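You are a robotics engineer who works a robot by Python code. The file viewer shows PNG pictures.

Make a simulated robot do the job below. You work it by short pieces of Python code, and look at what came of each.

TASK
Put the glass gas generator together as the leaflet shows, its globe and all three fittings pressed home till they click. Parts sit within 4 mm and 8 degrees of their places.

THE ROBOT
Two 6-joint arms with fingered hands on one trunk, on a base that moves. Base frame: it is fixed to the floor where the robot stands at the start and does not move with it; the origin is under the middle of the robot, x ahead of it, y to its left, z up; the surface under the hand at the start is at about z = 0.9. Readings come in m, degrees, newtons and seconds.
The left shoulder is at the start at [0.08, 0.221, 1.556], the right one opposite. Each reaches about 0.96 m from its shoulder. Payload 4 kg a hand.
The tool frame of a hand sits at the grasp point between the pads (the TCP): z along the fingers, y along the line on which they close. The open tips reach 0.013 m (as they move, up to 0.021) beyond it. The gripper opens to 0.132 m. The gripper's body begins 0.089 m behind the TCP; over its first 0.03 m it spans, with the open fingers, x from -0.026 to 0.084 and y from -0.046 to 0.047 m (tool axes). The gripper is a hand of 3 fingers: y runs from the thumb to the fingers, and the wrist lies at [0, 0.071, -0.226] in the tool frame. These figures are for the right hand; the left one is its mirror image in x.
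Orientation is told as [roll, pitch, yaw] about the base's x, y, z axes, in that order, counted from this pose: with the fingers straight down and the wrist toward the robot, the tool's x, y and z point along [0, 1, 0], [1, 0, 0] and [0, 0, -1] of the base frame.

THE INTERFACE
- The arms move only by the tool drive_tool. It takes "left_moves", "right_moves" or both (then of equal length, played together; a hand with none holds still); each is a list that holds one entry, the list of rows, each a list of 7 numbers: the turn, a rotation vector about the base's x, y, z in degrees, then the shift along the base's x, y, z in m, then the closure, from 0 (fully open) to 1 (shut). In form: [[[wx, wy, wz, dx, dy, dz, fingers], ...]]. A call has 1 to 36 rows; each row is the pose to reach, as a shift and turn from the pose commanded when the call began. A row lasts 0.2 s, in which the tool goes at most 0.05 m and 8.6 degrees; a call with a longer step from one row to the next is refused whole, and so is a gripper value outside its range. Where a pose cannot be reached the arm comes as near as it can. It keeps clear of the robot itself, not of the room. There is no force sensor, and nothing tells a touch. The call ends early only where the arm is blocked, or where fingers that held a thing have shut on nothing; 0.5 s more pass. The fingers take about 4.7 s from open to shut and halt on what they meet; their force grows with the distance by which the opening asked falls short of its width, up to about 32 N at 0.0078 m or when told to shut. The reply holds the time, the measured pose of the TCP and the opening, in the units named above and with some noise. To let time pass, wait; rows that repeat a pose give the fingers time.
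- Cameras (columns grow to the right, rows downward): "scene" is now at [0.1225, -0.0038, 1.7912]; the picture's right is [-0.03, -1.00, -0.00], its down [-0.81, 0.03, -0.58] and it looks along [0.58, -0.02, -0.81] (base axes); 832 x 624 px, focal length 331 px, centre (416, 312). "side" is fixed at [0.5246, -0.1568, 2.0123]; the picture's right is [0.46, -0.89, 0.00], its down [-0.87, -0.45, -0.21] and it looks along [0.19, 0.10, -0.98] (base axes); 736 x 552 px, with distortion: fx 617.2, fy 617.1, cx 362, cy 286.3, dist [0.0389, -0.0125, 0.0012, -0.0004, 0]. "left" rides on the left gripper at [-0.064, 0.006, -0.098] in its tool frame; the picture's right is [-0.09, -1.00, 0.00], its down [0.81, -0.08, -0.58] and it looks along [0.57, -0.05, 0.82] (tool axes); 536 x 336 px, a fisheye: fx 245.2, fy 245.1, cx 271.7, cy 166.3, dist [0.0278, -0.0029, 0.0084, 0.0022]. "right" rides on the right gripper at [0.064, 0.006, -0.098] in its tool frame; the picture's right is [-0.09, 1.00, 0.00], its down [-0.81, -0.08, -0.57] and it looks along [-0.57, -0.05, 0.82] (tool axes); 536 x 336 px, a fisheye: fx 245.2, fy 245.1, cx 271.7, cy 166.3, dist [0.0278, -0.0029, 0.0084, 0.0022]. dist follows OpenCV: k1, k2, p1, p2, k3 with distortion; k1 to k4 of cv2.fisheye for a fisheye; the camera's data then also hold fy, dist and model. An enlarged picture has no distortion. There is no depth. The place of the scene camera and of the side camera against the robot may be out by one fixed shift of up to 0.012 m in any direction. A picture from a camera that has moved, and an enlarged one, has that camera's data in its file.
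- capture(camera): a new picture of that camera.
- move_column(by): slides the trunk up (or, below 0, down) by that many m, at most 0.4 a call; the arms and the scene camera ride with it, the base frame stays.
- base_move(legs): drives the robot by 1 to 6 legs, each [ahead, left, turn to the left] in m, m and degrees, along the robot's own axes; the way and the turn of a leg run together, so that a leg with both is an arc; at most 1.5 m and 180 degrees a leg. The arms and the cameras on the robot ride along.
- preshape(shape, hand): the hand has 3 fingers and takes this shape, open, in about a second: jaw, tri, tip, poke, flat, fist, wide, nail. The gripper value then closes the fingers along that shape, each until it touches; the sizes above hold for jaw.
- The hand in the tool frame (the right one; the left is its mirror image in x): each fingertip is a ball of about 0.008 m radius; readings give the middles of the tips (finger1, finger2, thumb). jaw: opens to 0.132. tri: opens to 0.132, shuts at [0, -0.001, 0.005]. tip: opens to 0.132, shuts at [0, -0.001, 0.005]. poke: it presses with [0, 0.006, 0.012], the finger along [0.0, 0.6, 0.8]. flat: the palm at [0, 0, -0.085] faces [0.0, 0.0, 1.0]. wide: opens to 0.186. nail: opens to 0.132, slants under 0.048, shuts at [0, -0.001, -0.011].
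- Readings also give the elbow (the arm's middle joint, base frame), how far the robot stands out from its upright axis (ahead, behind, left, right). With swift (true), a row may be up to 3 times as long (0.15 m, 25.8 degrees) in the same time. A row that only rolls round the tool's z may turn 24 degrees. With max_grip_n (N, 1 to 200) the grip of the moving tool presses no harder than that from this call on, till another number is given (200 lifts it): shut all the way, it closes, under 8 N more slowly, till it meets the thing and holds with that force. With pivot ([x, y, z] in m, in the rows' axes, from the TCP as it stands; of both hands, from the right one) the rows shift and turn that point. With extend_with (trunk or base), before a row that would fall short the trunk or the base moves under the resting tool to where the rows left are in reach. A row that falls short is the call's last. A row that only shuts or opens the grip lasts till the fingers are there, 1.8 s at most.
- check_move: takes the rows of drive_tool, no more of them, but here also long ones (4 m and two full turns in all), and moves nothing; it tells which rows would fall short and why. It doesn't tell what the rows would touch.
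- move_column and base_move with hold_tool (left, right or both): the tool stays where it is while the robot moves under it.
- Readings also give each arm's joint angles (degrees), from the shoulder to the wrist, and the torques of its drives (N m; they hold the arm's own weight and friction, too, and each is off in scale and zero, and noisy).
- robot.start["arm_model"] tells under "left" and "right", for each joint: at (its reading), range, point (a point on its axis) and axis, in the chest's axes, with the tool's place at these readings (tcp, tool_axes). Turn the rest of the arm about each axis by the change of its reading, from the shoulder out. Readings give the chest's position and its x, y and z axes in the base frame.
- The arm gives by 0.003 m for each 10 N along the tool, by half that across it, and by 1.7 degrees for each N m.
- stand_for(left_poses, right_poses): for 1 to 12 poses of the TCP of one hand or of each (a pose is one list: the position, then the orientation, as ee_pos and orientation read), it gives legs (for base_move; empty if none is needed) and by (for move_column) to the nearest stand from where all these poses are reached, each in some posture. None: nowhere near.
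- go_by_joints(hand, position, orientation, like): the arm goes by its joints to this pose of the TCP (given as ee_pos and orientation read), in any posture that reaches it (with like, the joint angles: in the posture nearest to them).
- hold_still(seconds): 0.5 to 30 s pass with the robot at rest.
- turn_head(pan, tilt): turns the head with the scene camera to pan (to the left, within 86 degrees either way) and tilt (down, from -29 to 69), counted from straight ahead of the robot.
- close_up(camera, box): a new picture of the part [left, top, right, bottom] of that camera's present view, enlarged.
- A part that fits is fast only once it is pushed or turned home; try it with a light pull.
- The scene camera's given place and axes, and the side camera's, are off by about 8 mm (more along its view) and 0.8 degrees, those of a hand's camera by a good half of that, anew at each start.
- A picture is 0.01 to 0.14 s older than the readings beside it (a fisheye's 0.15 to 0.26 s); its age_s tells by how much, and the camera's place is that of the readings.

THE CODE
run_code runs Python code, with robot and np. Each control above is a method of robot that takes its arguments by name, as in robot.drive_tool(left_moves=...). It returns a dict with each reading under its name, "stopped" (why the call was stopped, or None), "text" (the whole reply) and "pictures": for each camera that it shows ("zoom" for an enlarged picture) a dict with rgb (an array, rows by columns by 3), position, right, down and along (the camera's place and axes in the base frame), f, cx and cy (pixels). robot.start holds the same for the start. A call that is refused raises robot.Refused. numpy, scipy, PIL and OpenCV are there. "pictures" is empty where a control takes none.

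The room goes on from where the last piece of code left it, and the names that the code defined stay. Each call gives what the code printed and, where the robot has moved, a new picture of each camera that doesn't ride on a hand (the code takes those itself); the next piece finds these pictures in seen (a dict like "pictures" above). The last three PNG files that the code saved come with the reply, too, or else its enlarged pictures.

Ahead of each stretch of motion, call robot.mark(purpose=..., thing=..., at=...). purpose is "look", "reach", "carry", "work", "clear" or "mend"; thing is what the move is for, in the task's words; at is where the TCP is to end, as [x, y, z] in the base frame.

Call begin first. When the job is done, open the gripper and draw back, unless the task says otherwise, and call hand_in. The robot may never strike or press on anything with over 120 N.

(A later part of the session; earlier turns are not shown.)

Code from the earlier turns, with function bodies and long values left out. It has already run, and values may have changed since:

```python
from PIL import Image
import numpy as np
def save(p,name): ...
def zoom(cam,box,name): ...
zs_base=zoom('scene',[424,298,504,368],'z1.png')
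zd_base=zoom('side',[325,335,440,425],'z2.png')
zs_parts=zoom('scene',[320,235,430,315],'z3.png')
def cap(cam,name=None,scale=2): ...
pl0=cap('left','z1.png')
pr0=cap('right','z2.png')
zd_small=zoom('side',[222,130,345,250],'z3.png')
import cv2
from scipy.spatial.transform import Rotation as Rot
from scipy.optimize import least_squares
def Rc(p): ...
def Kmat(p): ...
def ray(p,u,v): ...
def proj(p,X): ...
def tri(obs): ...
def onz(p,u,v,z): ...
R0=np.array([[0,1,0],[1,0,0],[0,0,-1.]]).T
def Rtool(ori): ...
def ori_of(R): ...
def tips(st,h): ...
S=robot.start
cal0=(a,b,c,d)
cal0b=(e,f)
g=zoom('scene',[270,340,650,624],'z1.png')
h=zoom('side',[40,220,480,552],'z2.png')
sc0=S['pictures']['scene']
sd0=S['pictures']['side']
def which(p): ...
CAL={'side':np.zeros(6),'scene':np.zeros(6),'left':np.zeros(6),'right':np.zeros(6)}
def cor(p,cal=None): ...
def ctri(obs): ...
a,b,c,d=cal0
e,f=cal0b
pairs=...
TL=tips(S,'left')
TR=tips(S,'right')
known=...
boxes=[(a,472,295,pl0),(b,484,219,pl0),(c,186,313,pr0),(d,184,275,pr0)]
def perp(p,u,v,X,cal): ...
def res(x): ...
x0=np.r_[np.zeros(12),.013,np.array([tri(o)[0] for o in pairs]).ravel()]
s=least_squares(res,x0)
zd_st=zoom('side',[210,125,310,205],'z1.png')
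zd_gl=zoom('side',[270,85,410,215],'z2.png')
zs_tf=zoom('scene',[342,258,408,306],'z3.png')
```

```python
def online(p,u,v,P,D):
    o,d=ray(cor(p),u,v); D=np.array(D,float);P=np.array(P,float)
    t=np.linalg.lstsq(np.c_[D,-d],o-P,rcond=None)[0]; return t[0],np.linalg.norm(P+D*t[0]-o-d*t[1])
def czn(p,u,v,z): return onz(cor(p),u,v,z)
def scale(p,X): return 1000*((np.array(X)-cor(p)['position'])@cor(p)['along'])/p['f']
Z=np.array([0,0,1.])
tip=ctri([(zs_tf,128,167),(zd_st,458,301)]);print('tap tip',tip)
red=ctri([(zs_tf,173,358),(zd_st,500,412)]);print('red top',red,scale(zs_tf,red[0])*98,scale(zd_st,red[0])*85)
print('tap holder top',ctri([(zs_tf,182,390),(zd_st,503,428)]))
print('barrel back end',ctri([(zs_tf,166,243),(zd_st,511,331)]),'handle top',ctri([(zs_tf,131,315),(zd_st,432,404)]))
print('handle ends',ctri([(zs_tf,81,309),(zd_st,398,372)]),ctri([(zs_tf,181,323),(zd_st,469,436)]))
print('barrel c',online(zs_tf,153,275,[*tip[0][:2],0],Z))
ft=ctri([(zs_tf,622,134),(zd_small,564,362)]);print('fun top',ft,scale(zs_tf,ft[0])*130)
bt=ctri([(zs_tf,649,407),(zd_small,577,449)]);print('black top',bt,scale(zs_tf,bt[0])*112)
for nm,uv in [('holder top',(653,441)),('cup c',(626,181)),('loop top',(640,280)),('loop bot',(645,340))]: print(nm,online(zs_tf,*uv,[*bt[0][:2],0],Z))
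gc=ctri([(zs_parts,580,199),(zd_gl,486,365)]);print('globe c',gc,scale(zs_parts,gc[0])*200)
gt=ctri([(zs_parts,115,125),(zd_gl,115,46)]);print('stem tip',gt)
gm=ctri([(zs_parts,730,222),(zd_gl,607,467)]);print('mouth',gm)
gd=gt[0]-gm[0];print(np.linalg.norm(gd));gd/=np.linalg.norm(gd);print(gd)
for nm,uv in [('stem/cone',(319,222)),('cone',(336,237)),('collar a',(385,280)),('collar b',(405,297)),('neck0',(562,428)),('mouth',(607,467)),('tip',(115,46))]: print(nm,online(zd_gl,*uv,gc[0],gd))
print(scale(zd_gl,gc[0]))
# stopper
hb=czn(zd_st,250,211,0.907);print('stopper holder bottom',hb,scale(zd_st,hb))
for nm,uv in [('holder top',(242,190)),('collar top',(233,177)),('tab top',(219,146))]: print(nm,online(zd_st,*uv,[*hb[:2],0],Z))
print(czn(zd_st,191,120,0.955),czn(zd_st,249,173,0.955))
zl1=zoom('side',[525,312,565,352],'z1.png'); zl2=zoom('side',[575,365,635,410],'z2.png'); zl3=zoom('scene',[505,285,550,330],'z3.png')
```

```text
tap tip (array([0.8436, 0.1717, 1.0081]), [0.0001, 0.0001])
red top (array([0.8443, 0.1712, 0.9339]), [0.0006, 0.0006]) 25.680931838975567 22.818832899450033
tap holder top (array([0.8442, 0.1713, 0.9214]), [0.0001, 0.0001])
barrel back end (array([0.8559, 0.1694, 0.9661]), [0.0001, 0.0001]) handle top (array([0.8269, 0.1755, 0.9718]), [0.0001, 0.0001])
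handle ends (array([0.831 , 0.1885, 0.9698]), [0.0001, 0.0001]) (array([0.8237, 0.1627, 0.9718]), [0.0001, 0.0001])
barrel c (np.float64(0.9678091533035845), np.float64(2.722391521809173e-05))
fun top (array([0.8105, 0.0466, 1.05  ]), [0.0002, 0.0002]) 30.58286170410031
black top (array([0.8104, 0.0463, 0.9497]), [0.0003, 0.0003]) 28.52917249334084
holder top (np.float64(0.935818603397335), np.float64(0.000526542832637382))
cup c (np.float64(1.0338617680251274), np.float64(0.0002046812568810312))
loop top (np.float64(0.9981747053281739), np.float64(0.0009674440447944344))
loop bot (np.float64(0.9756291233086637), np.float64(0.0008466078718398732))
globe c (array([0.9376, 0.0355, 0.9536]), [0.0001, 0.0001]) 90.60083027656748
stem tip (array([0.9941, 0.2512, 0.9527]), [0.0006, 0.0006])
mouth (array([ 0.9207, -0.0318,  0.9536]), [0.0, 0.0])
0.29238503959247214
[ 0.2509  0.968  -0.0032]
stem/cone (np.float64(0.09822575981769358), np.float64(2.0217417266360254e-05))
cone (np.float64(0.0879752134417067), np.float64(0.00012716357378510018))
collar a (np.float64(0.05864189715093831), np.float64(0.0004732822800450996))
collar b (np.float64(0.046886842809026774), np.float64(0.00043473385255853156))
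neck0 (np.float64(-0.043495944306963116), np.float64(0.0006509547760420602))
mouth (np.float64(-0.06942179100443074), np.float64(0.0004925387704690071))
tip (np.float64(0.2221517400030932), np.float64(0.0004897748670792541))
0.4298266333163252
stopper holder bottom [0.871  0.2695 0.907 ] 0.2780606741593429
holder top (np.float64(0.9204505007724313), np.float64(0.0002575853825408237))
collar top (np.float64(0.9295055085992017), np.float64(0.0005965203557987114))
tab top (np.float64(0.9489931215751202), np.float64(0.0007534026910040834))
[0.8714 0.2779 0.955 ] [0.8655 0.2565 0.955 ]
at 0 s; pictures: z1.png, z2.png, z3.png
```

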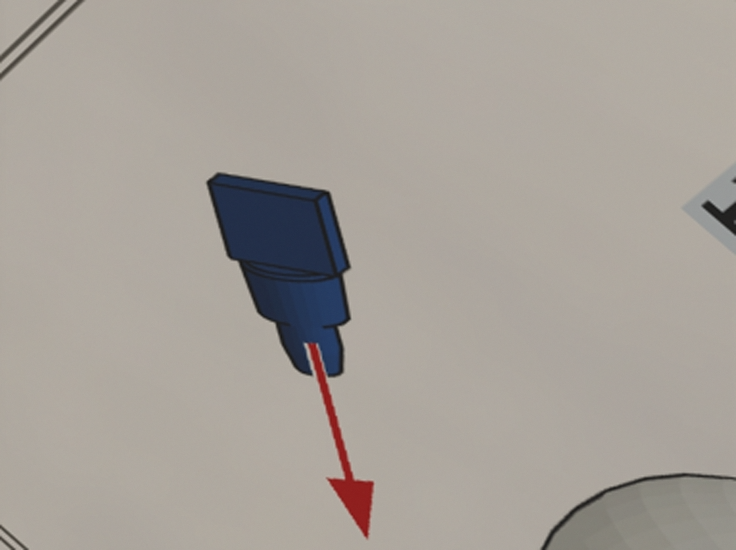

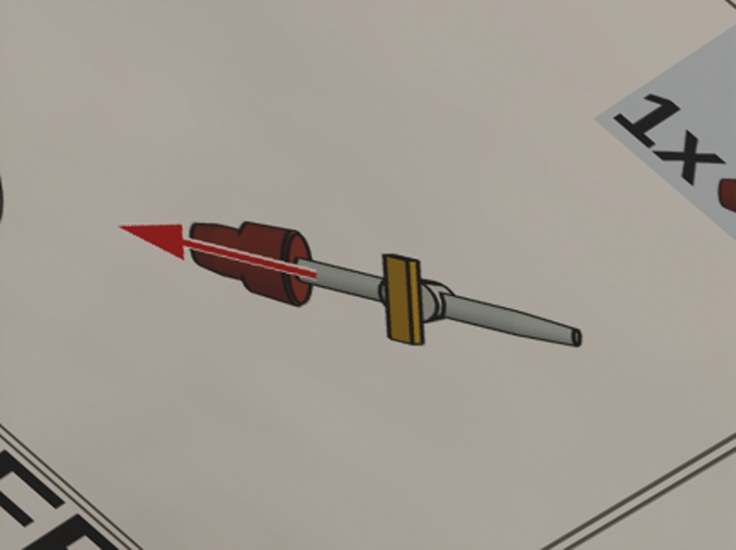

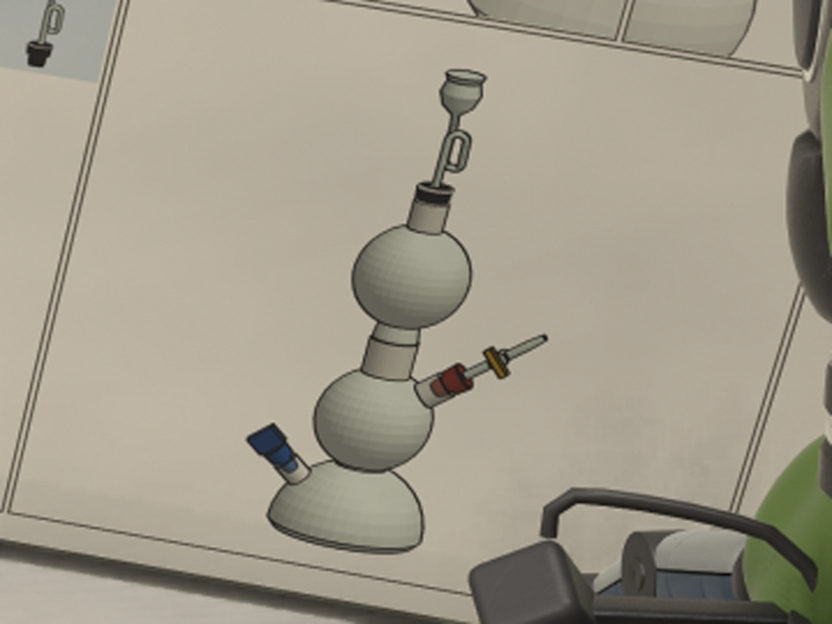

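```python
from PIL import ImageDraw
def unit(v): v=np.array(v,float); return v/np.linalg.norm(v)
def dirv(az,el): az,el=np.radians([az,el]); return np.array([np.cos(el)*np.cos(az),np.cos(el)*np.sin(az),np.sin(el)])
def circ(C,D,r,n=48):
    D=unit(D);u=unit(np.cross(D,[0.3,0.1,1] if abs(D[2])<.9 else [1,0,0]));v=np.cross(D,u);t=np.linspace(0,2*np.pi,n+1)
    return np.array(C)+r*(np.outer(np.cos(t),u)+np.outer(np.sin(t),v))
def crop(p,box,k,curves=(),pts=(),enh=False,grid=0):
    im=Image.fromarray(p['rgb']).crop(box); im=im.resize((int(im.width*k),int(im.height*k)),Image.BICUBIC)
    if enh:
        from PIL import ImageOps; im=ImageOps.autocontrast(im,cutoff=0.5)
    dr=ImageDraw.Draw(im)
    for cv in curves:
        uv=(np.atleast_2d(proj(cor(p),cv))-np.array(box[:2]))*k
        for x,y in uv: dr.ellipse([x-.8,y-.8,x+.8,y+.8],fill=(255,0,0))
    for X in pts:
        x,y=(proj(cor(p),X)-np.array(box[:2]))*k; dr.line([x-5,y,x+5,y],fill=(0,255,0)); dr.line([x,y-5,x,y+5],fill=(0,255,0))
    return im
def montage(ims,name,cols=2):
    w=max(i.width for i in ims);h=max(i.height for i in ims);rows=(len(ims)+cols-1)//cols
    M=Image.new('RGB',(w*cols,h*rows))
    for i,im in enumerate(ims): M.paste(im,((i%cols)*w,(i//cols)*h))
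    M.save(name)
PU=np.array([0.6051,-0.2135,1.0543]);PL=np.array([0.6121,-0.1013,0.9619]);PT=np.array([0.6176,-0.163,1.0835])
def port(P,D,ro,rl,ri,L): return [circ(P,D,rl),circ(P,D,ri),circ(P-D*L,D,ro)]
DU=dirv(-104.5,35);DL=dirv(95.5,45)
cu=port(PU,DU,.0115,.0125,.0085,.025);cl=port(PL,DL,.0095,.0105,.0065,.02)
montage([crop(zs_base,(540,145,700,285),3.5,cu,enh=True),crop(zd_base,(435,285,595,440),3.5,cu,enh=True),crop(zs_base,(190,305,350,445),3.5,cl,enh=True),crop(zd_base,(110,120,270,260),3.5,cl,enh=True)],'z1.png')
montage([crop(zs_base,(540,145,700,285),3.5,enh=True),crop(zd_base,(435,285,595,440),3.5,enh=True),crop(zs_base,(190,305,350,445),3.5,enh=True),crop(zd_base,(110,120,270,260),3.5,enh=True)],'z2.png')
print(ctri([(zs_base,457,266),(zd_base,383,256)]),scale(zd_base,[.617,-.163,1.01])*358,scale(zd_base,[.617,-.163,0.905])*438,czn(zd_base,369,283,0.905))
```

```text
(array([ 0.6174, -0.1639,  1.0094]), [0.0002, 0.0002]) 93.74262485577441 126.54996940746801 [ 0.6175 -0.1641  0.905 ]
at 0 s; pictures: z1.png, z2.png
```

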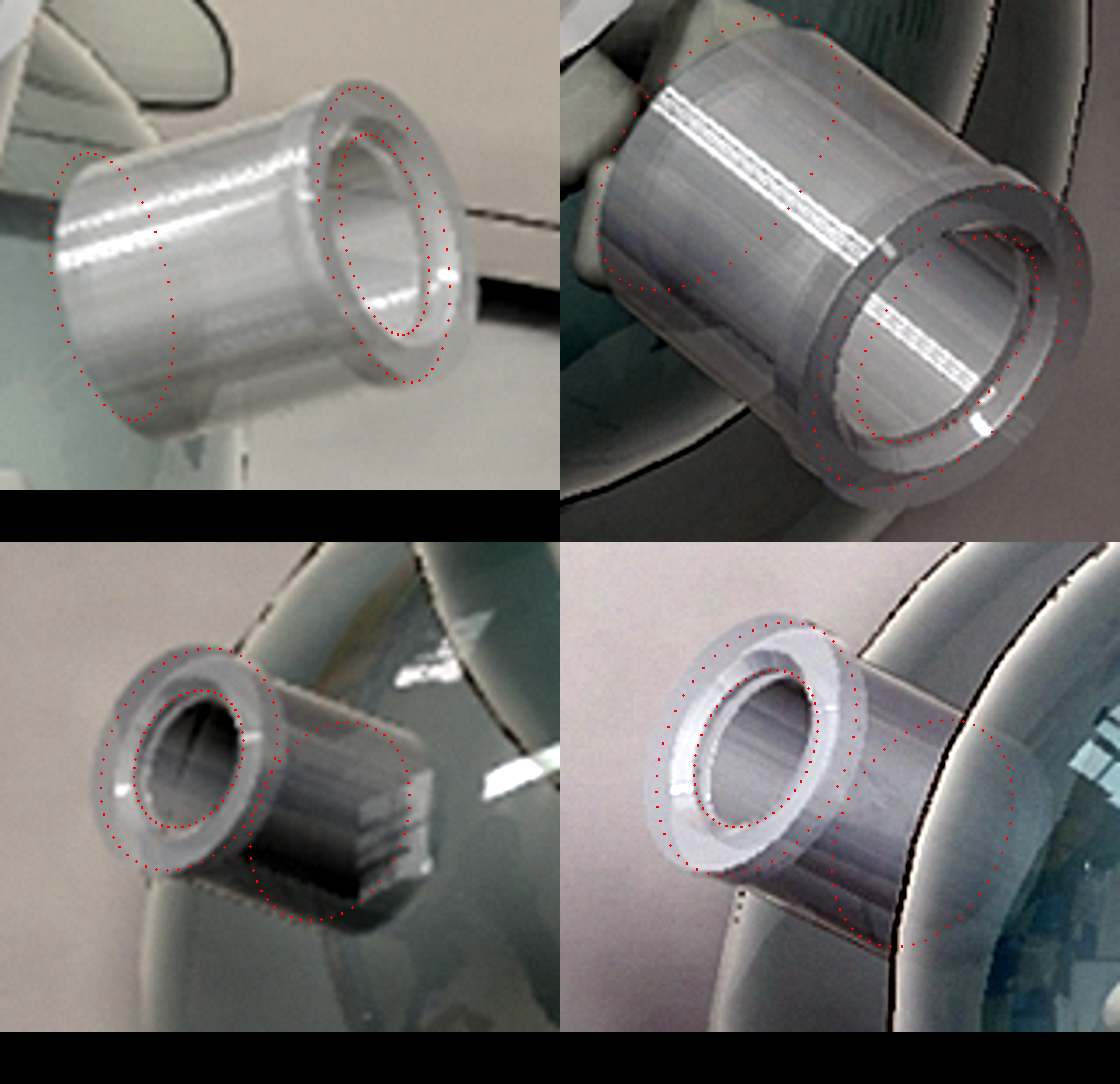

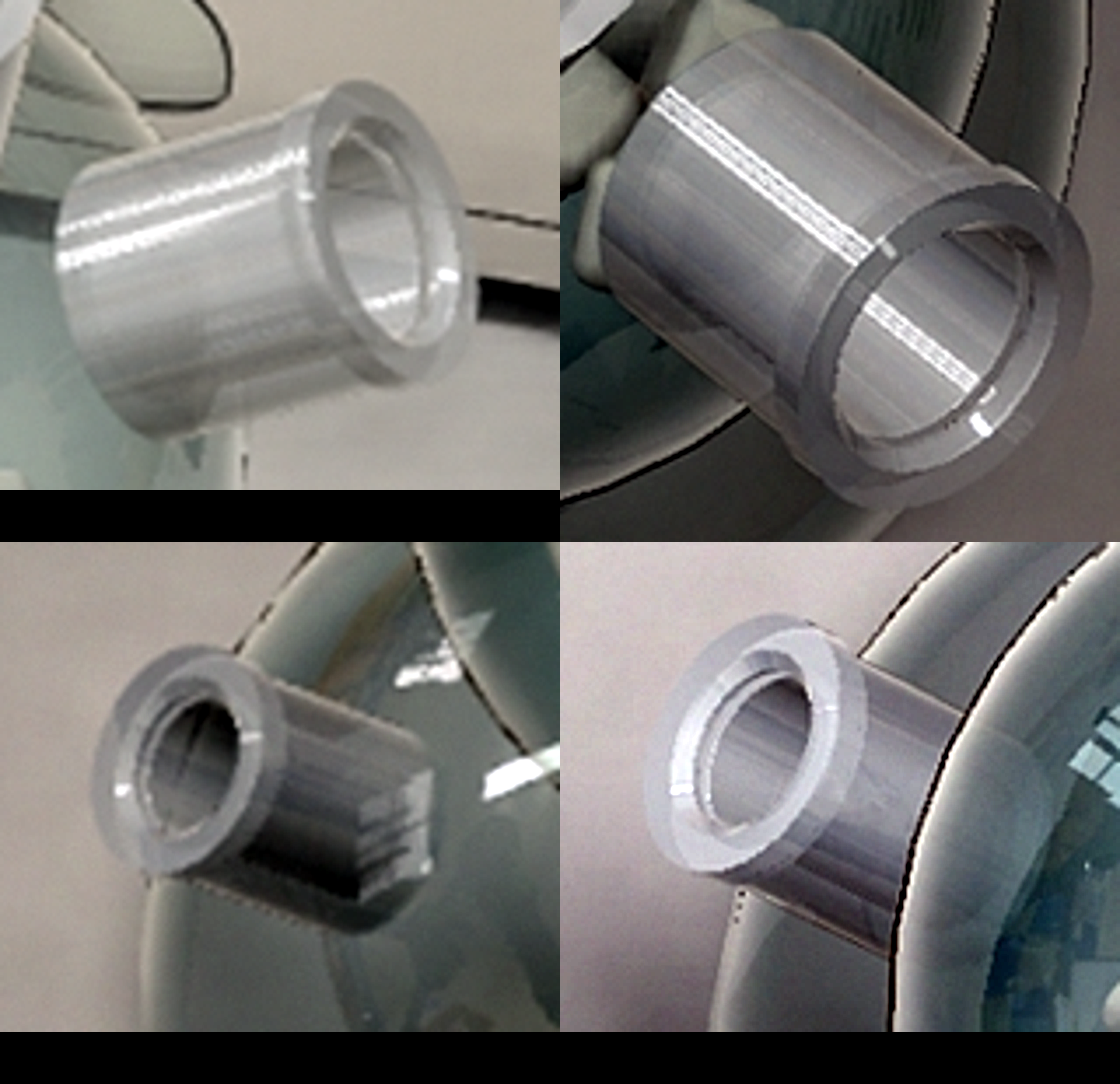

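```python
def fitcirc(obs,C,D,r,fixD=False,fixr=False):
    az=np.degrees(np.arctan2(D[1],D[0]));el=np.degrees(np.arcsin(D[2]))
    def rs(x):
        Dv=D if fixD else dirv(x[3],x[4]); cc=circ(x[:3],Dv,r if fixr else x[5],720);out=[]
        for p,uv in obs:
            q=proj(cor(p),cc)
            for w in uv:
                i=np.argmin(np.linalg.norm(q[:-1]-w,axis=1));t=unit(q[i+1]-q[i]);out.append(t[0]*(w-q[i])[1]-t[1]*(w-q[i])[0])
        return np.array(out)
    s=least_squares(rs,np.r_[C,az,el,r],x_scale=[.001,.001,.001,1,1,.001],diff_step=1e-6); return s.x,np.sqrt(np.mean(s.fun**2))
def un(pts,off,box,k): return (np.array(pts,float)-off)/k+box
u1=un([(358,80),(410,108),(455,190),(475,280),(455,360),(415,383),(370,355),(325,270),(308,185),(320,110)],(0,0),(540,145),3.5)
u2=un([(1010,183),(1070,210),(1091,280),(1060,380),(980,470),(885,508),(820,480),(800,415),(830,310),(910,222)],(560,0),(435,285),3.5)
l1=un([(200,643),(250,668),(265,730),(240,810),(190,865),(150,873),(105,845),(90,785),(115,705),(160,658)],(0,542),(190,305),3.5)
l2=un([(780,613),(830,640),(843,695),(820,780),(770,845),(710,873),(660,845),(644,780),(668,700),(720,638)],(560,542),(110,120),3.5)
print(fitcirc([(zs_base,u1),(zd_base,u2)],PU,DU,.013));print(fitcirc([(zs_base,l1),(zd_base,l2)],PL,DL,.0105))
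AM=S['arm_model']
def fk(h,q):
    m=AM[h];R=np.eye(3);t=np.zeros(3);pts=[];axs=[]
    for i in range(7):
        p=np.array(m['point'][i]);a=np.array(m['axis'][i]);pts.append(R@p+t);axs.append(R@a)
        if i==2: continue
        Ri=cv2.Rodrigues(unit(a)*np.radians(q[i]-m['at'][i]))[0]
        t=t+R@(p-Ri@p);R=R@Ri
    return R@np.array(m['tcp'])+t,R@np.array(m['tool_axes']).T,np.array(pts),np.array(axs)
def chest(bx,by,hd,dz):
    Rz=Rot.from_euler('z',hd,degrees=True).as_matrix()
    return np.array([bx,by,dz])+Rz@np.array(S['chest position']),Rz@np.array(S['chest axes']).T
def chest_of(st): return np.array(st['chest position']),np.array(st['chest axes']).T
def ik(h,P,R,ch,q0,it=40):
    Pc=ch[1].T@(np.array(P)-ch[0]);Rk=ch[1].T@R;q=np.array(q0,float);rg=np.array(AM[h]['range'])
    for _ in range(it):
        p,Rr,pts,axs=fk(h,q);er=np.r_[Pc-p,0.3*Rot.from_matrix(Rk@Rr.T).as_rotvec()]
        if np.linalg.norm(er)<2e-4:break
        J=np.r_[np.cross(axs,p-pts).T,0.3*axs.T]
        dq=np.degrees(J.T@np.linalg.solve(J@J.T+1e-4*np.eye(6),er));dq*=min(1,25/np.abs(dq).max())
        q=np.clip(q+dq,rg[:,0]-1,rg[:,1]+1);q[2]=0
    mg=np.delete(np.minimum(q-rg[:,0],rg[:,1]-q),2).min()
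    return q,np.linalg.norm(er),mg
def ikall(h,P,R,ch):
    out=[]
    for q5,q6,q7 in [(0,-60,0),(0,60,0),(90,-60,90),(-90,-60,-90),(90,60,-90),(-90,60,90),(90,-60,-90),(-90,-60,90)]:
        q,er,mg=ik(h,P,R,ch,[0,30,0,70,q5,q6,q7])
        if er<1e-3 and not any(np.abs(q-o[0]).max()<3 for o in out): out.append((q,mg))
    return sorted(out,key=lambda o:-o[1])
ch0=chest(0,0,0,0)
print(ch0[0]+ch0[1]@fk('left',S['left_joint angles'])[0],S['left_ee_pos'])
print(ikall('left',S['left_ee_pos'],R0,ch0))
# leaflet
print(ctri([(sc0,480,222),(sd0,500,228)]),ctri([(sc0,640,243),(sd0,736,425)]),czn(sd0,417,331,0.9),czn(sd0,599,497,0.9))
```

```text
(array([   0.6045,   -0.2136,    1.0559, -105.8898,   40.3771,    0.013 ]), np.float64(0.3400760394603657))
(array([ 0.6121, -0.1002,  0.9622, 93.8648, 41.7575,  0.0109]), np.float64(0.31109473497148554))
[0.5985 0.2216 0.9431] [0.6006, 0.221, 0.9419]
[(array([  -0.0566,   40.1513,    0.    ,   34.7319,    0.045 , -114.8836,
          0.0587]), np.float64(0.11636508503603693))]
(array([ 0.8703, -0.2101,  1.1622]), [0.001, 0.001]) (array([ 0.7631, -0.6052,  1.1697]), [0.0067, 0.0067]) [ 0.7268 -0.1775  0.9   ] [ 0.6186 -0.5782  0.9   ]
at 0 s; pictures: none, as the robot has not moved
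```

```python
TH=-14.6
F=dirv(TH,0);L=dirv(TH+90,0);V=np.array([0.6175,-0.1637,0])
def T(f,l,z): return V+f*F+l*L+z*Z
def toT(P): d=np.array(P)-V; return np.array([d@F,d@L,d[2]])
def frame(z,y): z=unit(z);y=unit(np.array(y)-z*(np.array(y)@z));return np.c_[np.cross(y,z),y,z]
def rot(ax,deg): return Rot.from_rotvec(unit(ax)*np.radians(deg)).as_matrix()
PU=np.array([0.6045,-0.2136,1.0559]);PL=np.array([0.6121,-0.1002,0.9622]);DU=dirv(-104.8,40);DL=dirv(95,44)
CS=np.array([0.6174,-0.1639,1.0105])
ST=np.array([0.871,0.2695,0.921]);TP=np.array([0.844,0.1715,0.921]);FU=np.array([0.8104,0.0464,0.936]);GC=np.array([0.9376,0.0355,0.9536])
yL=dirv(5,0)
RT=frame(-DU,F)@frame(-Z,F).T
K={}
K['st_pick']=('left',ST+Z*.026,frame(-Z,F),[0,30,0,40,0,-110,0])
K['st_lift']=('left',ST+Z*.05,frame(-Z,F),[0,30,0,40,0,-110,0])
K['st_pre']=('left',PL+DL*.06,frame(-DL,yL),[-30,10,0,80,-40,-100,0])
K['st_in']=('left',PL+DL*.015,frame(-DL,yL),[-30,10,0,80,-40,-100,0])
K['holdR']=('right',CS,frame(dirv(TH+45,-15),dirv(TH-45,0)),[0,0,0,80,80,-80,0])
K['tp_pick']=('right',TP+Z*.046,frame(-Z,-F),[-40,30,0,40,30,-50,120])
K['tp_in']=('right',PU+DU*.046,RT@frame(-Z,-F),[20,0,0,80,60,-80,120])
yb=dirv(TH-109,0)
K['tpb_pick']=('right',TP+Z*.02,frame(-Z,yb),[-40,30,0,40,30,-50,120])
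K['tpb_in']=('right',PU+DU*.02,RT@frame(-Z,yb),[20,0,0,80,60,-80,120])
K['holdL']=('left',CS,frame(dirv(TH-35,-20),dirv(TH+55,0)),[0,0,0,80,80,-80,0])
K['gl_pick']=('left',GC,frame(dirv(TH,-70),F),[0,30,0,40,0,-100,0])
K['gl_hi']=('left',T(0,0,1.32),frame(dirv(TH-45,0),dirv(TH+45,0)),[0,0,0,80,80,-80,0])
K['gl_lo']=('left',T(0,0,1.135),frame(dirv(TH-45,0),dirv(TH+45,0)),[0,0,0,80,80,-80,0])
K['fu_pick']=('left',FU+Z*.1,frame(-Z,L),[0,0,0,80,40,-80,90])
K['fu_hi']=('left',T(0,0,1.35),frame(-Z,L),[0,0,0,80,40,-80,90])
def stand(f,l,hd,dz): B=T(f,l,0); return chest(B[0],B[1],TH+hd,dz)
for args in [(-.45,.15,0,0),(-.45,.15,0,-.1)]:
    ch=stand(*args);print(args)
    for k,(hh,P,R,q0) in K.items(): print(k,[(np.round(q).astype(int).tolist(),round(m)) for q,m in ikall(hh,P,R,ch)])
print(czn(h,370,440,0.15),czn(h,370,440,0.05))
```

```text
(-0.45, 0.15, 0, 0)
st_pick []
st_lift []
st_pre [([-15, -3, 0, 97, -122, 104, -153], 11), ([-15, -3, 0, 97, 58, -104, 27], 11)]
st_in [([-19, 0, 0, 88, 57, -98, 24], 17), ([-19, 0, 0, 88, -123, 98, -156], 16)]
holdR [([27, -10, 0, 88, 73, -109, -8], 6), ([27, -10, 0, 88, -107, 109, 172], 0)]
tp_pick []
tp_in [([32, -4, 0, 109, -122, 84, -8], 31), ([32, -4, 0, 109, 58, -84, 172], 0)]
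tpb_pick []
tpb_in [([32, 4, 0, 89, -91, 109, -73], 6), ([32, 4, 0, 89, 89, -109, 107], 6)]
holdL [([-39, -10, 0, 91, 77, -37, 18], 56)]
gl_pick []
gl_hi [([-32, -7, 0, 127, 69, -59, 36], 20)]
gl_lo [([-32, -11, 0, 100, 91, -53, -2], 47)]
fu_pick [([-6, 20, 0, 84, -140, 97, -77], 18), ([-6, 20, 0, 84, 40, -97, 103], 18)]
fu_hi []
(-0.45, 0.15, 0, -0.1)
st_pick []
st_lift []
st_pre [([-15, -2, 0, 112, -118, 112, -138], 3), ([-15, -2, 0, 112, 62, -112, 42], 3)]
st_in [([-19, 0, 0, 105, -120, 106, -141], 9), ([-19, 0, 0, 105, 60, -106, 39], 9)]
holdR [([27, -13, 0, 107, 79, -113, 10], 2)]
tp_pick [([-46, 43, 0, 51, -30, -67, -129], 43), ([-46, 43, 0, 51, 150, 67, 51], 14)]
tp_in [([32, 1, 0, 121, -123, 94, 7], 21)]
tpb_pick [([-39, 41, 0, 51, 24, -58, 141], 31), ([-39, 41, 0, 51, -156, 58, -39], 8)]
tpb_in [([32, 5, 0, 104, -85, 109, -56], 6), ([32, 5, 0, 104, 95, -109, 124], 6)]
holdL [([-39, -12, 0, 109, 59, -44, 42], 38)]
gl_pick [([-9, 43, 0, 51, 3, -113, 10], 2)]
gl_hi [([-32, 3, 0, 137, 60, -67, 56], 10)]
gl_lo [([-32, -11, 0, 116, 79, -55, 19], 31)]
fu_pick [([-6, 24, 0, 95, -138, 108, -67], 7), ([-6, 24, 0, 95, 42, -109, 113], 6)]
fu_hi []
[0.2541 0.0025 0.15  ] [0.2391 0.0112 0.05  ]
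at 0 s; pictures: none, as the robot has not moved
```

```python
def ikfree(h,P,R,ch,q0,it=30):
    Pc=ch[1].T@(np.array(P)-ch[0]);Rk=ch[1].T@R;q=np.array(q0,float);rg=np.array(AM[h]['range'])
    for _ in range(it):
        p,Rr,pts,axs=fk(h,q);er=np.r_[Pc-p,0.3*cv2.Rodrigues(Rk@Rr.T)[0].ravel()]
        if np.linalg.norm(er)<3e-4:break
        J=np.r_[np.cross(axs,p-pts).T,0.3*axs.T]
        dq=np.degrees(J.T@np.linalg.solve(J@J.T+1e-4*np.eye(6),er));dq*=min(1,25/np.abs(dq).max())
        q=q+dq;q[2]=0;q[3]=max(q[3],8)
    mg=np.delete(np.minimum(q-rg[:,0],rg[:,1]-q),2).min()
    mg=min(mg,(q[3]-20)/2)
    if np.linalg.norm(er)>2e-3: mg=-99
    return q,mg
RS=frame(-DL,yL)@frame(-Z,F).T
import itertools,time
t0=time.time()
for f_,l_,hd in [(-.44,.05,0),(-.44,.10,0),(-.44,.15,0),(-.46,.1,-10),(-.46,.1,10),(-.47,.1,14.6),(-.47,.17,14.6)]:
  for dz in (0.02,-.05,-.12):
    ch=stand(f_,l_,hd,dz);o=[]
    for rho in (0,10,20):
        Rp=rot(F,rho)@frame(-Z,F)
        o.append((round(ikfree('left',ST+Z*.026,Rp,ch,[0,40,0,40,0,-110,0])[1]),round(ikfree('left',ST+Z*.05,Rp,ch,[0,40,0,40,0,-110,0])[1]),round(ikfree('left',PL+DL*.05,RS@Rp,ch,[-15,0,0,90,58,-104,27])[1])))
    tb=(round(ikfree('right',*K['tpb_pick'][1:3],ch,[-39,41,0,51,24,-58,141])[1]),round(ikfree('right',PU+DU*.045,K['tpb_in'][2],ch,[32,4,0,89,89,-109,107])[1]))
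    tp=[]
    for rho in (0,-10):
        Rp=rot(F,rho)@frame(-Z,-F)
        tp.append((round(ikfree('right',TP+Z*.046,Rp,ch,[-46,43,0,51,-30,-67,-129])[1]),round(ikfree('right',PU+DU*.07,RT@Rp,ch,[32,-4,0,109,58,-84,-188])[1])))
    print((f_,l_,hd,dz),'st',o,'bung',tb,'barrel',tp,'gl',round(ikfree('left',*K['gl_pick'][1:3],ch,[-9,43,0,51,3,-113,10])[1]))
print(time.time()-t0)
def rows_to(P0,Ra,P1,Rb,g): return [*np.degrees(Rot.from_matrix(Rb@Ra.T).as_rotvec()).tolist(),*(np.array(P1)-np.array(P0)).tolist(),g]
for dzz in (0.01,0.03,0.06): print(robot.check_move(left_moves=[[[0,0,0,0,0,dzz,0]]])['text'][:600])
```

```text
(-0.44, 0.05, 0, 0.02) st [(-99, 4, 1), (1, 3, -1), (3, 3, -3)] bung (-99, 16) barrel [(-99, -10), (-99, -7)] gl -2
(-0.44, 0.05, 0, -0.05) st [(-7, -12, -6), (-7, -11, -8), (-6, -10, -11)] bung (-99, 16) barrel [(-99, 0), (-99, 1)] gl 7
(-0.44, 0.05, 0, -0.12) st [(-20, -23, -11), (-19, -22, -15), (-17, -20, -19)] bung (-99, 16) barrel [(-99, 10), (-99, 10)] gl -5
(-0.44, 0.1, 0, 0.02) st [(4, -1, 8), (4, -2, 5), (5, -1, 2)] bung (-99, 9) barrel [(-99, -14), (-99, -13)] gl -4
(-0.44, 0.1, 0, -0.05) st [(-11, -16, 1), (-11, -15, -2), (-10, -14, -6)] bung (-99, 9) barrel [(-99, -4), (-99, -4)] gl 8
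(-0.44, 0.1, 0, -0.12) st [(-23, -27, -4), (-22, -25, -8), (-21, -24, -13)] bung (11, 10) barrel [(10, 6), (-99, 5)] gl -5
(-0.44, 0.15, 0, 0.02) st [(1, -5, 15), (1, -5, 11), (2, -4, 7)] bung (-99, 3) barrel [(-99, -18), (-99, -18)] gl -99
(-0.44, 0.15, 0, -0.05) st [(-14, -18, 8), (-14, -18, 4), (-13, -17, 0)] bung (11, 3) barrel [(12, -8), (-4, -9)] gl 9
(-0.44, 0.15, 0, -0.12) st [(-26, -29, 3), (-25, -28, -2), (-23, -27, -8)] bung (19, 4) barrel [(19, 2), (12, 1)] gl -3
(-0.46, 0.1, -10, 0.02) st [(3, -3, 6), (2, -3, 4), (3, -3, 1)] bung (-99, 14) barrel [(-99, -11), (-99, -10)] gl 7
(-0.46, 0.1, -10, -0.05) st [(-13, -17, -1), (-12, -16, -4), (-11, -14, -7)] bung (-99, 14) barrel [(-99, -2), (-99, -2)] gl 4
(-0.46, 0.1, -10, -0.12) st [(-24, -27, -6), (-23, -26, -10), (-21, -24, -15)] bung (-99, 14) barrel [(-99, 7), (-99, 7)] gl -7
(-0.46, 0.1, 10, 0.02) st [(-99, -99, 8), (-99, -99, 6), (-99, -99, 3)] bung (-99, 5) barrel [(-99, -17), (-99, -16)] gl -99
(-0.46, 0.1, 10, -0.05) st [(-99, -3, 2), (0, -4, -1), (0, -4, -5)] bung (9, 5) barrel [(8, -6), (-99, -7)] gl -99
(-0.46, 0.1, 10, -0.12) st [(-14, -18, -3), (-14, -18, -8), (-13, -17, -12)] bung (17, 7) barrel [(16, 4), (7, 3)] gl 4
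(-0.47, 0.1, 14.6, 0.02) st [(-99, -99, 9), (-99, -99, 6), (-99, -99, 3)] bung (-99, 3) barrel [(-99, -18), (-99, -17)] gl -99
(-0.47, 0.1, 14.6, -0.05) st [(-99, -99, 2), (-99, -99, -1), (-99, -99, -5)] bung (12, 4) barrel [(11, -7), (-99, -8)] gl -99
(-0.47, 0.1, 14.6, -0.12) st [(-3, -10, -3), (-5, -11, -7), (-5, -11, -12)] bung (19, 5) barrel [(18, 3), (11, 2)] gl -99
(-0.47, 0.17, 14.6, 0.02) st [(-99, -99, 17), (-99, -99, 13), (-99, -99, 10)] bung (12, -5) barrel [(14, -22), (5, -23)] gl -99
(-0.47, 0.17, 14.6, -0.05) st [(-99, -99, 10), (-99, -99, 6), (-99, -99, 2)] bung (21, -4) barrel [(22, -12), (16, -14)] gl -99
(-0.47, 0.17, 14.6, -0.12) st [(-10, -15, 5), (-10, -15, 0), (-9, -14, -5)] bung (26, -2) barrel [(27, -1), (22, -3)] gl -99
0.44922876358032227
left hand would fall short: row 1 (row 1: joint 5 at its end (1 is at the shoulder); short by 0.01 m and 0.0 degrees; no clear posture reaches the last pose from here; it does with the base 0.6 m ahead and 0.0 to the left; it does with the tool turned by [0.0, -15.0, 0.0] degrees about the base axes; with extend_with the robot looks for a place from which the rows are in reach)
left fingertips at the last pose, as now bent (base frame): [[0.673, 0.209, 0.948], [0.673, 0.233, 0.948], [0.524, 0.221, 0.949]]
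left hand would fall short: row 1 (row 1: joint 5 at its end (1 is at the shoulder); short by 0.03 m and 0.0 degrees; no clear posture reaches the last pose from here; it does with the base 0.6 m ahead and 0.0 to the left; it does with the tool turned by [21.0, -21.0, 0.0] degrees about the base axes; with extend_with the robot looks for a place from which the rows are in reach)
left fingertips at the last pose, as now bent (base frame): [[0.673, 0.209, 0.968], [0.673, 0.233, 0.968], [0.524, 0.221, 0.969]]
left hand would fall short: row 1 (row 1: joint 5 at its end (1 is at the shoulder); short by 0.06 m and 0.0 degrees; no clear posture reaches the last pose from here; it does with the base 0.6 m ahead and 0.0 to the left; it does with the tool turned by [0.0, -30.0, 0.0] degrees about the base axes; with extend_with the robot looks for a place from which the rows are in reach)
left fingertips at the last pose, as now bent (base frame): [[0.673, 0.209, 0.998], [0.673, 0.233, 0.998], [0.524, 0.221, 0.999]]
at 0 s; pictures: scene, side
```

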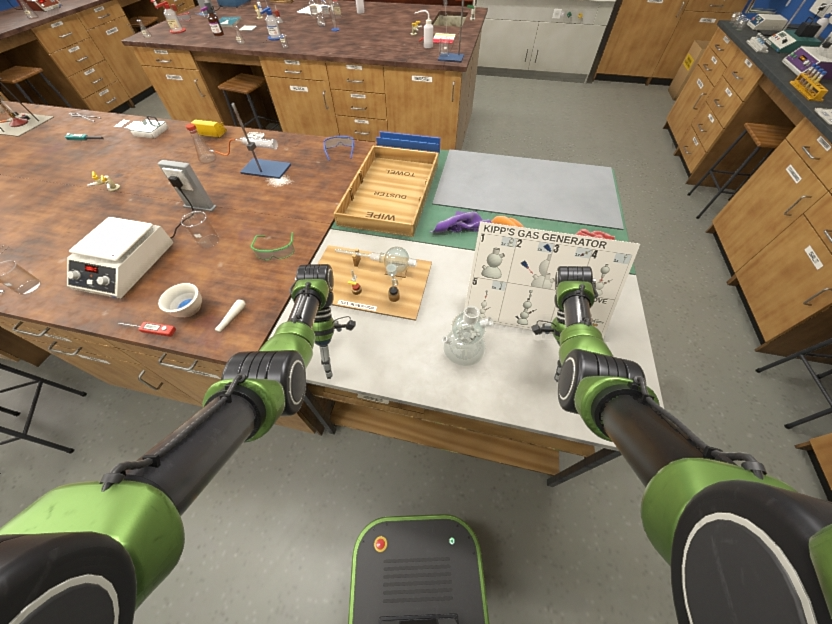

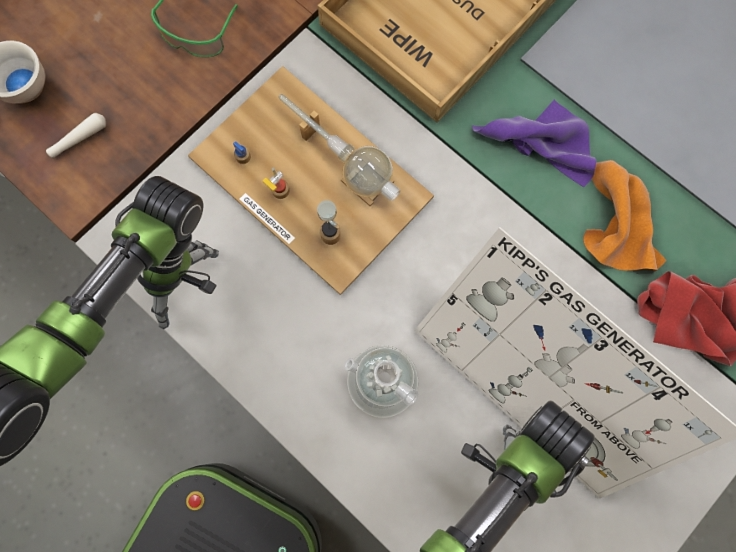

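```python
ch=stand(-.44,.11,0,0.025)
fmt=lambda s:[(np.round(q).astype(int).tolist(),round(m)) for q,m in s]
for hh in ('left','right'):
  for yaw in range(-180,180,30):
    R=frame(-Z,dirv(TH+yaw,0))
    print(hh,yaw,fmt(ikall(hh,FU+Z*.1,R,stand(-.44,.11,0,-.06)))[:1],fmt(ikall(hh,T(0,0,1.345),R,ch))[:2])
for az in (0,20,40):
  for el in (0,-20,-40):
    print('R',az,el,fmt(ikall('right',CS,frame(dirv(TH+az,el),dirv(TH+az-90,0)),ch))[:1])
ch=stand(-.44,.11,0,-.12)
for az in (-20,-40,-60):
  for el in (0,-20,-40):
    print('L',az,el,fmt(ikall('left',CS,frame(dirv(TH+az,el),dirv(TH+az+90,0)),ch))[:1])
zoom('side',[305,192,355,248],'z1.png');zoom('scene',[378,268,410,304],'z2.png');zoom('side',[465,310,500,345],'z3.png')
```

```text
left -180 [([-11, 11, 0, 107, -7, -78, -170], 2)] []
left -150 [([-15, 14, 0, 103, -27, -87, -141], 28)] []
left -120 [([-17, 18, 0, 97, 140, 101, 64], 14)] []
left -90 [] []
left -60 [] []
left -30 [] []
left 0 [] []
left 30 [] []
left 60 [] []
left 90 [([-1, 20, 0, 94, -138, 108, -73], 7)] []
left 120 [([-2, 15, 0, 101, 33, -92, 131], 23)] [([-40, 32, 0, 121, 14, -114, 170], 1)]
left 150 [([-6, 12, 0, 106, 15, -81, 158], 14)] [([-45, 32, 0, 121, -10, -114, -173], -1)]
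right -180 [([-41, 30, 0, 78, -25, -77, -141], 31)] []
right -150 [([-37, 28, 0, 82, -5, -70, -173], -1)] []
right -120 [([-33, 29, 0, 81, 18, -73, 154], 18)] []
right -90 [([-31, 33, 0, 74, 34, -85, 124], 30)] []
right -60 [([-30, 39, 0, 63, -139, 99, -83], 16)] []
right -30 [([-30, 47, 0, 49, -143, 113, -110], 2)] []
right 0 [] []
right 30 [] []
right 60 [] []
right 90 [] []
right 120 [([-43, 42, 0, 57, 139, 105, 94], 10)] []
right 150 [([-43, 35, 0, 70, -38, -91, -113], 24)] []
R 0 0 [([-16, -26, 0, 83, -39, 39, 122], 40)]
R 0 -20 [([-15, -30, 0, 101, 95, -26, 0], 36)]
R 0 -40 [([-12, -28, 0, 112, -129, 41, -125], 35)]
R 20 0 [([11, -21, 0, 81, 100, -74, -32], 41)]
R 20 -20 [([9, -26, 0, 98, 80, -68, 0], 40)]
R 20 -40 [([4, -24, 0, 109, 60, -72, 33], 38)]
R 40 0 [([21, -11, 0, 73, -95, 100, 151], 15)]
R 40 -20 [([18, -16, 0, 91, 73, -96, -3], 19)]
R 40 -40 [([11, -15, 0, 103, 60, -97, 22], 18)]
L -20 0 [([-48, -19, 0, 105, 105, -13, -15], 42)]
L -20 -20 [([-46, -17, 0, 117, 32, -29, 71], 30)]
L -20 -40 [([-43, -10, 0, 123, 26, -57, 91], 24)]
L -40 0 [([-30, -17, 0, 104, 92, -50, -4], 43)]
L -40 -20 [([-30, -15, 0, 116, 64, -57, 37], 31)]
L -40 -40 [([-31, -7, 0, 120, 48, -75, 66], 27)]
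L -60 0 [([-18, -8, 0, 96, 90, -82, -2], 33)]
L -60 -20 [([-20, -7, 0, 108, 74, -85, 26], 30)]
L -60 -40 [([-24, -1, 0, 113, 60, -96, 51], 19)]
at 0 s; pictures: z1.png, z2.png, z3.png
```

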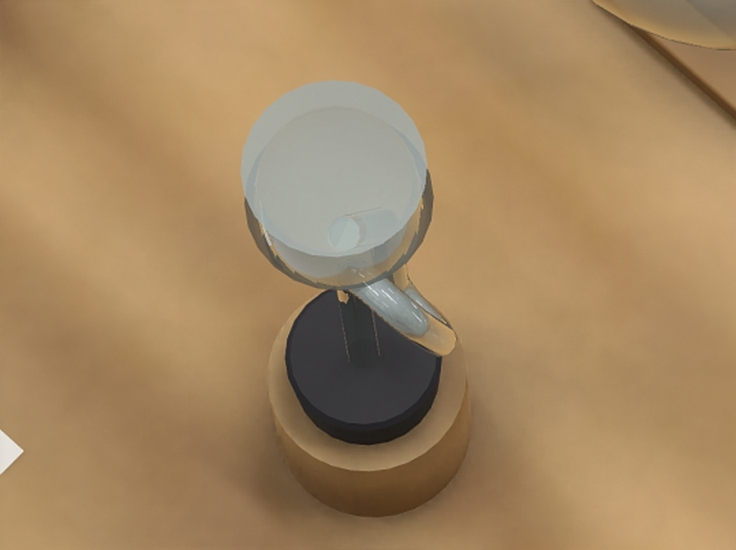

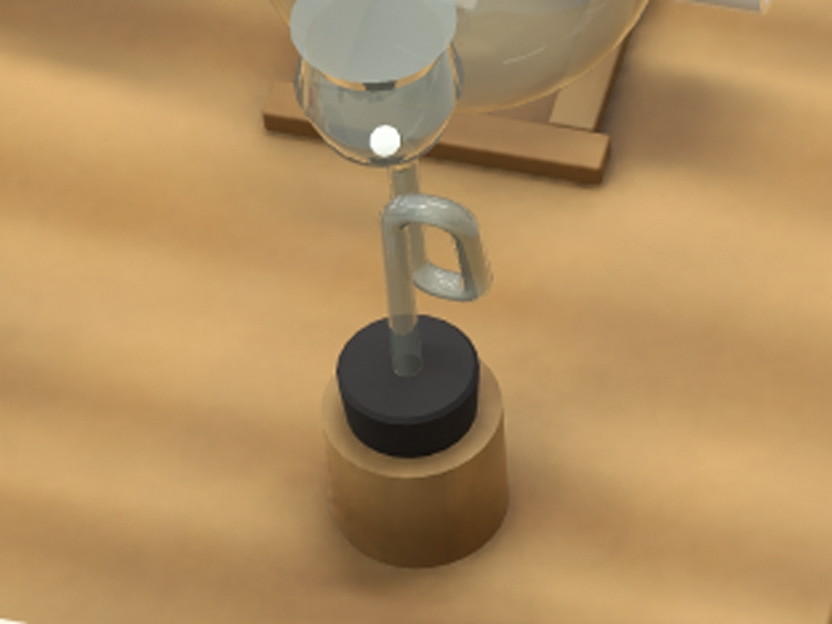

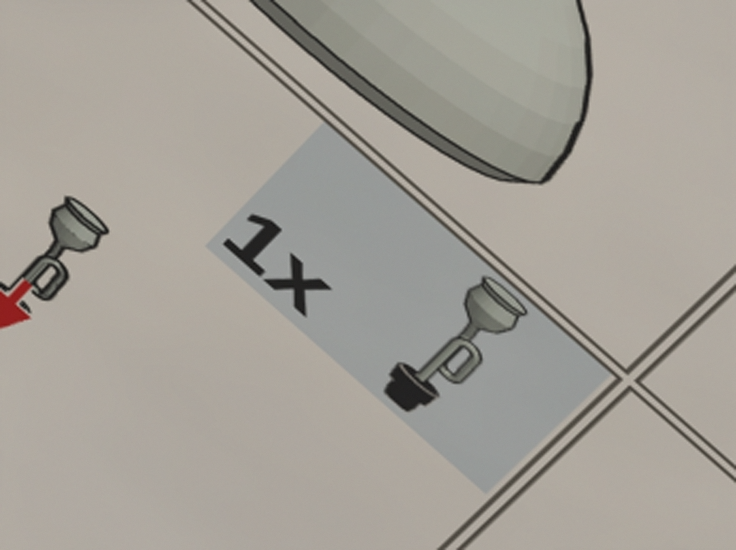

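```python
Rr=Rtool(S['right_orientation']);Pr=np.array(S['right_ee_pos'])
def inplane(p,u,v,P,R,x):
    o,d=ray(p,u,v);o=R.T@(o-P);d=R.T@d;return o+d*(x-o[0])/d[0]
for nm,u,v,x in [('th k1',248,459,.011),('f k1',920,368,.022),('f k2',878,277,.021),('f tip',838,262,.012),('f2 tip',819,331,-.012),('th tip',298,337,0),('f base',865,665,.023)]:
    print(nm,inplane(pr0,u/2,v/2,Pr,Rr,x))
def handpts(h,P,R,op):
    # spheres (centre, radius) in the base frame
    sx=1 if h=='right' else -1; yt=op/2+.008; out=[]
    zt=0.005+0.008*(1-((op-.066)/.066)**2)
    for x,sg in ((.012,1),(-.012,1),(0,-1)):
        ch_=np.array([[x,sg*.03,-.085],[x,sg*(.03+.5*(yt-.03)+.012),-.04],[x,sg*(yt+.002),zt-.018],[x,sg*yt,zt]])
        for i,rr in enumerate((.011,.010,.008)):
            for t in np.linspace(0,1,6): out.append([*(ch_[i]*(1-t)+ch_[i+1]*t),rr])
    for y in (-.018,0,.018):
        for z in (-.113,-.125): out.append([0,y,z,.028])
    for t in np.linspace(0,1,4): out.append([0,.071*t,-.14-.086*t,.035+.015*t])
    out.append([sx*.072,.006,-.11,.02]);out.append([sx*.045,.005,-.115,.012])
    o=np.array(out);return o[:,:3]@R.T+P,o[:,3]
def dcyl(X,A,B,r):
    D=B-A;l=np.linalg.norm(D);D=D/l;t=(X-A)@D;rad=np.linalg.norm(X-A-np.outer(t,D),axis=1)
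    a=np.maximum(-t,t-l);b=rad-r
    return np.where((a<0)&(b<0),np.maximum(a,b),np.hypot(np.maximum(a,0),np.maximum(b,0)))
def dsph(X,C,r): return np.linalg.norm(X-C,axis=1)-r
LB=np.array([0.7268,-0.1775,0.9]);LU=np.array([0.8687,-0.2089,1.1642])-LB
def dleaf(X):
    u=np.clip((X-LB)@(-L),0,.42);v=np.clip((X-LB)@unit(LU),0,np.linalg.norm(LU))
    return np.linalg.norm(X-LB-np.outer(u,-L)-np.outer(v,unit(LU)),axis=1)
OB={'sphere':lambda X:dsph(X,CS,.047),'dome':lambda X:dsph(X,np.r_[CS[:2],.905],.063),'neck':lambda X:dcyl(X,CS+Z*.04,CS+Z*.074,.02),
'uport':lambda X:dcyl(X,PU-DU*.025,PU,.013),'lport':lambda X:dcyl(X,PL-DL*.025,PL,.011),'leaf':dleaf,'table':lambda X:X[:,2]-.907,
'tap':lambda X:np.minimum(dcyl(X,TP,TP+Z*.088,.004),dcyl(X,TP-Z*.014,TP+Z*.052,.022)),'funnel':lambda X:dcyl(X,FU-Z*.03,FU+Z*.115,.019),
'globe':lambda X:np.minimum(dsph(X,GC,.045),dcyl(X,GC-L*.07,GC+L*.222,.014))}
def clear(h,P,R,op):
    X,r=handpts(h,P,R,op);return {k:round(float((fn(X)-r).min())*1000) for k,fn in OB.items()}
ch=stand(-.44,.11,0,0.03)
for az,el,ps in [(40,-20,25),(45,-15,20),(45,-10,15),(40,-10,20),(35,-20,30),(45,-20,35)]:
    z=dirv(TH+az,el);R=rot(z,ps)@frame(z,dirv(TH+az-90,0))
    cl=[clear('right',CS-z*(s+.008),R,.132) for s in np.arange(0,.1,.01)]
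    print(az,el,ps,R[:,1],fmt(ikall('right',CS-z*.008,R,ch))[:1],fmt(ikall('right',CS-z*.1,R,ch))[:1],{k:min(c[k] for c in cl) for k in ('sphere','dome','neck','uport','lport','leaf')},clear('right',CS-z*.008,R,.093)['uport'])
```

```text
th k1 [ 0.011  -0.0475 -0.0543]
f k1 [ 0.022   0.0551 -0.0559]
f k2 [ 0.021   0.0648 -0.029 ]
f tip [ 0.012   0.0705 -0.0063]
f2 tip [-0.012   0.0736 -0.0009]
th tip [ 0.     -0.0648 -0.0028]
f base [ 0.023   0.0278 -0.0912]
40 -20 25 [ 0.2582 -0.8807 -0.3971] [([21, -16, 0, 86, 87, -96, 11], 19)] [] {'sphere': 19, 'dome': 22, 'neck': 37, 'uport': 24, 'lport': 65, 'leaf': 98} 20
45 -15 20 [ 0.3992 -0.8553 -0.3304] [([23, -12, 0, 80, 85, -104, 2], 11)] [] {'sphere': 19, 'dome': 26, 'neck': 42, 'uport': 23, 'lport': 62, 'leaf': 91} 19
45 -10 15 [ 0.45   -0.8559 -0.2549] [([23, -10, 0, 76, 85, -106, -7], 9)] [] {'sphere': 19, 'dome': 31, 'neck': 47, 'uport': 24, 'lport': 58, 'leaf': 89} 20
40 -10 20 [ 0.3494 -0.8743 -0.3368] [([22, -13, 0, 77, 90, -101, -4], 14)] [] {'sphere': 19, 'dome': 25, 'neck': 43, 'uport': 29, 'lport': 62, 'leaf': 93} 23
35 -20 30 [ 0.1416 -0.8713 -0.4698] [([20, -19, 0, 87, 93, -89, 14], 26)] [([42, -26, 0, 98, 85, -111, 17], 4)] {'sphere': 19, 'dome': 16, 'neck': 34, 'uport': 29, 'lport': 69, 'leaf': 103} 25
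45 -20 35 [ 0.2453 -0.8058 -0.539 ] [([22, -13, 0, 82, 91, -100, 19], 15)] [] {'sphere': 19, 'dome': 10, 'neck': 30, 'uport': 28, 'lport': 75, 'leaf': 94} 25
at 0 s; pictures: none, as the robot has not moved
```

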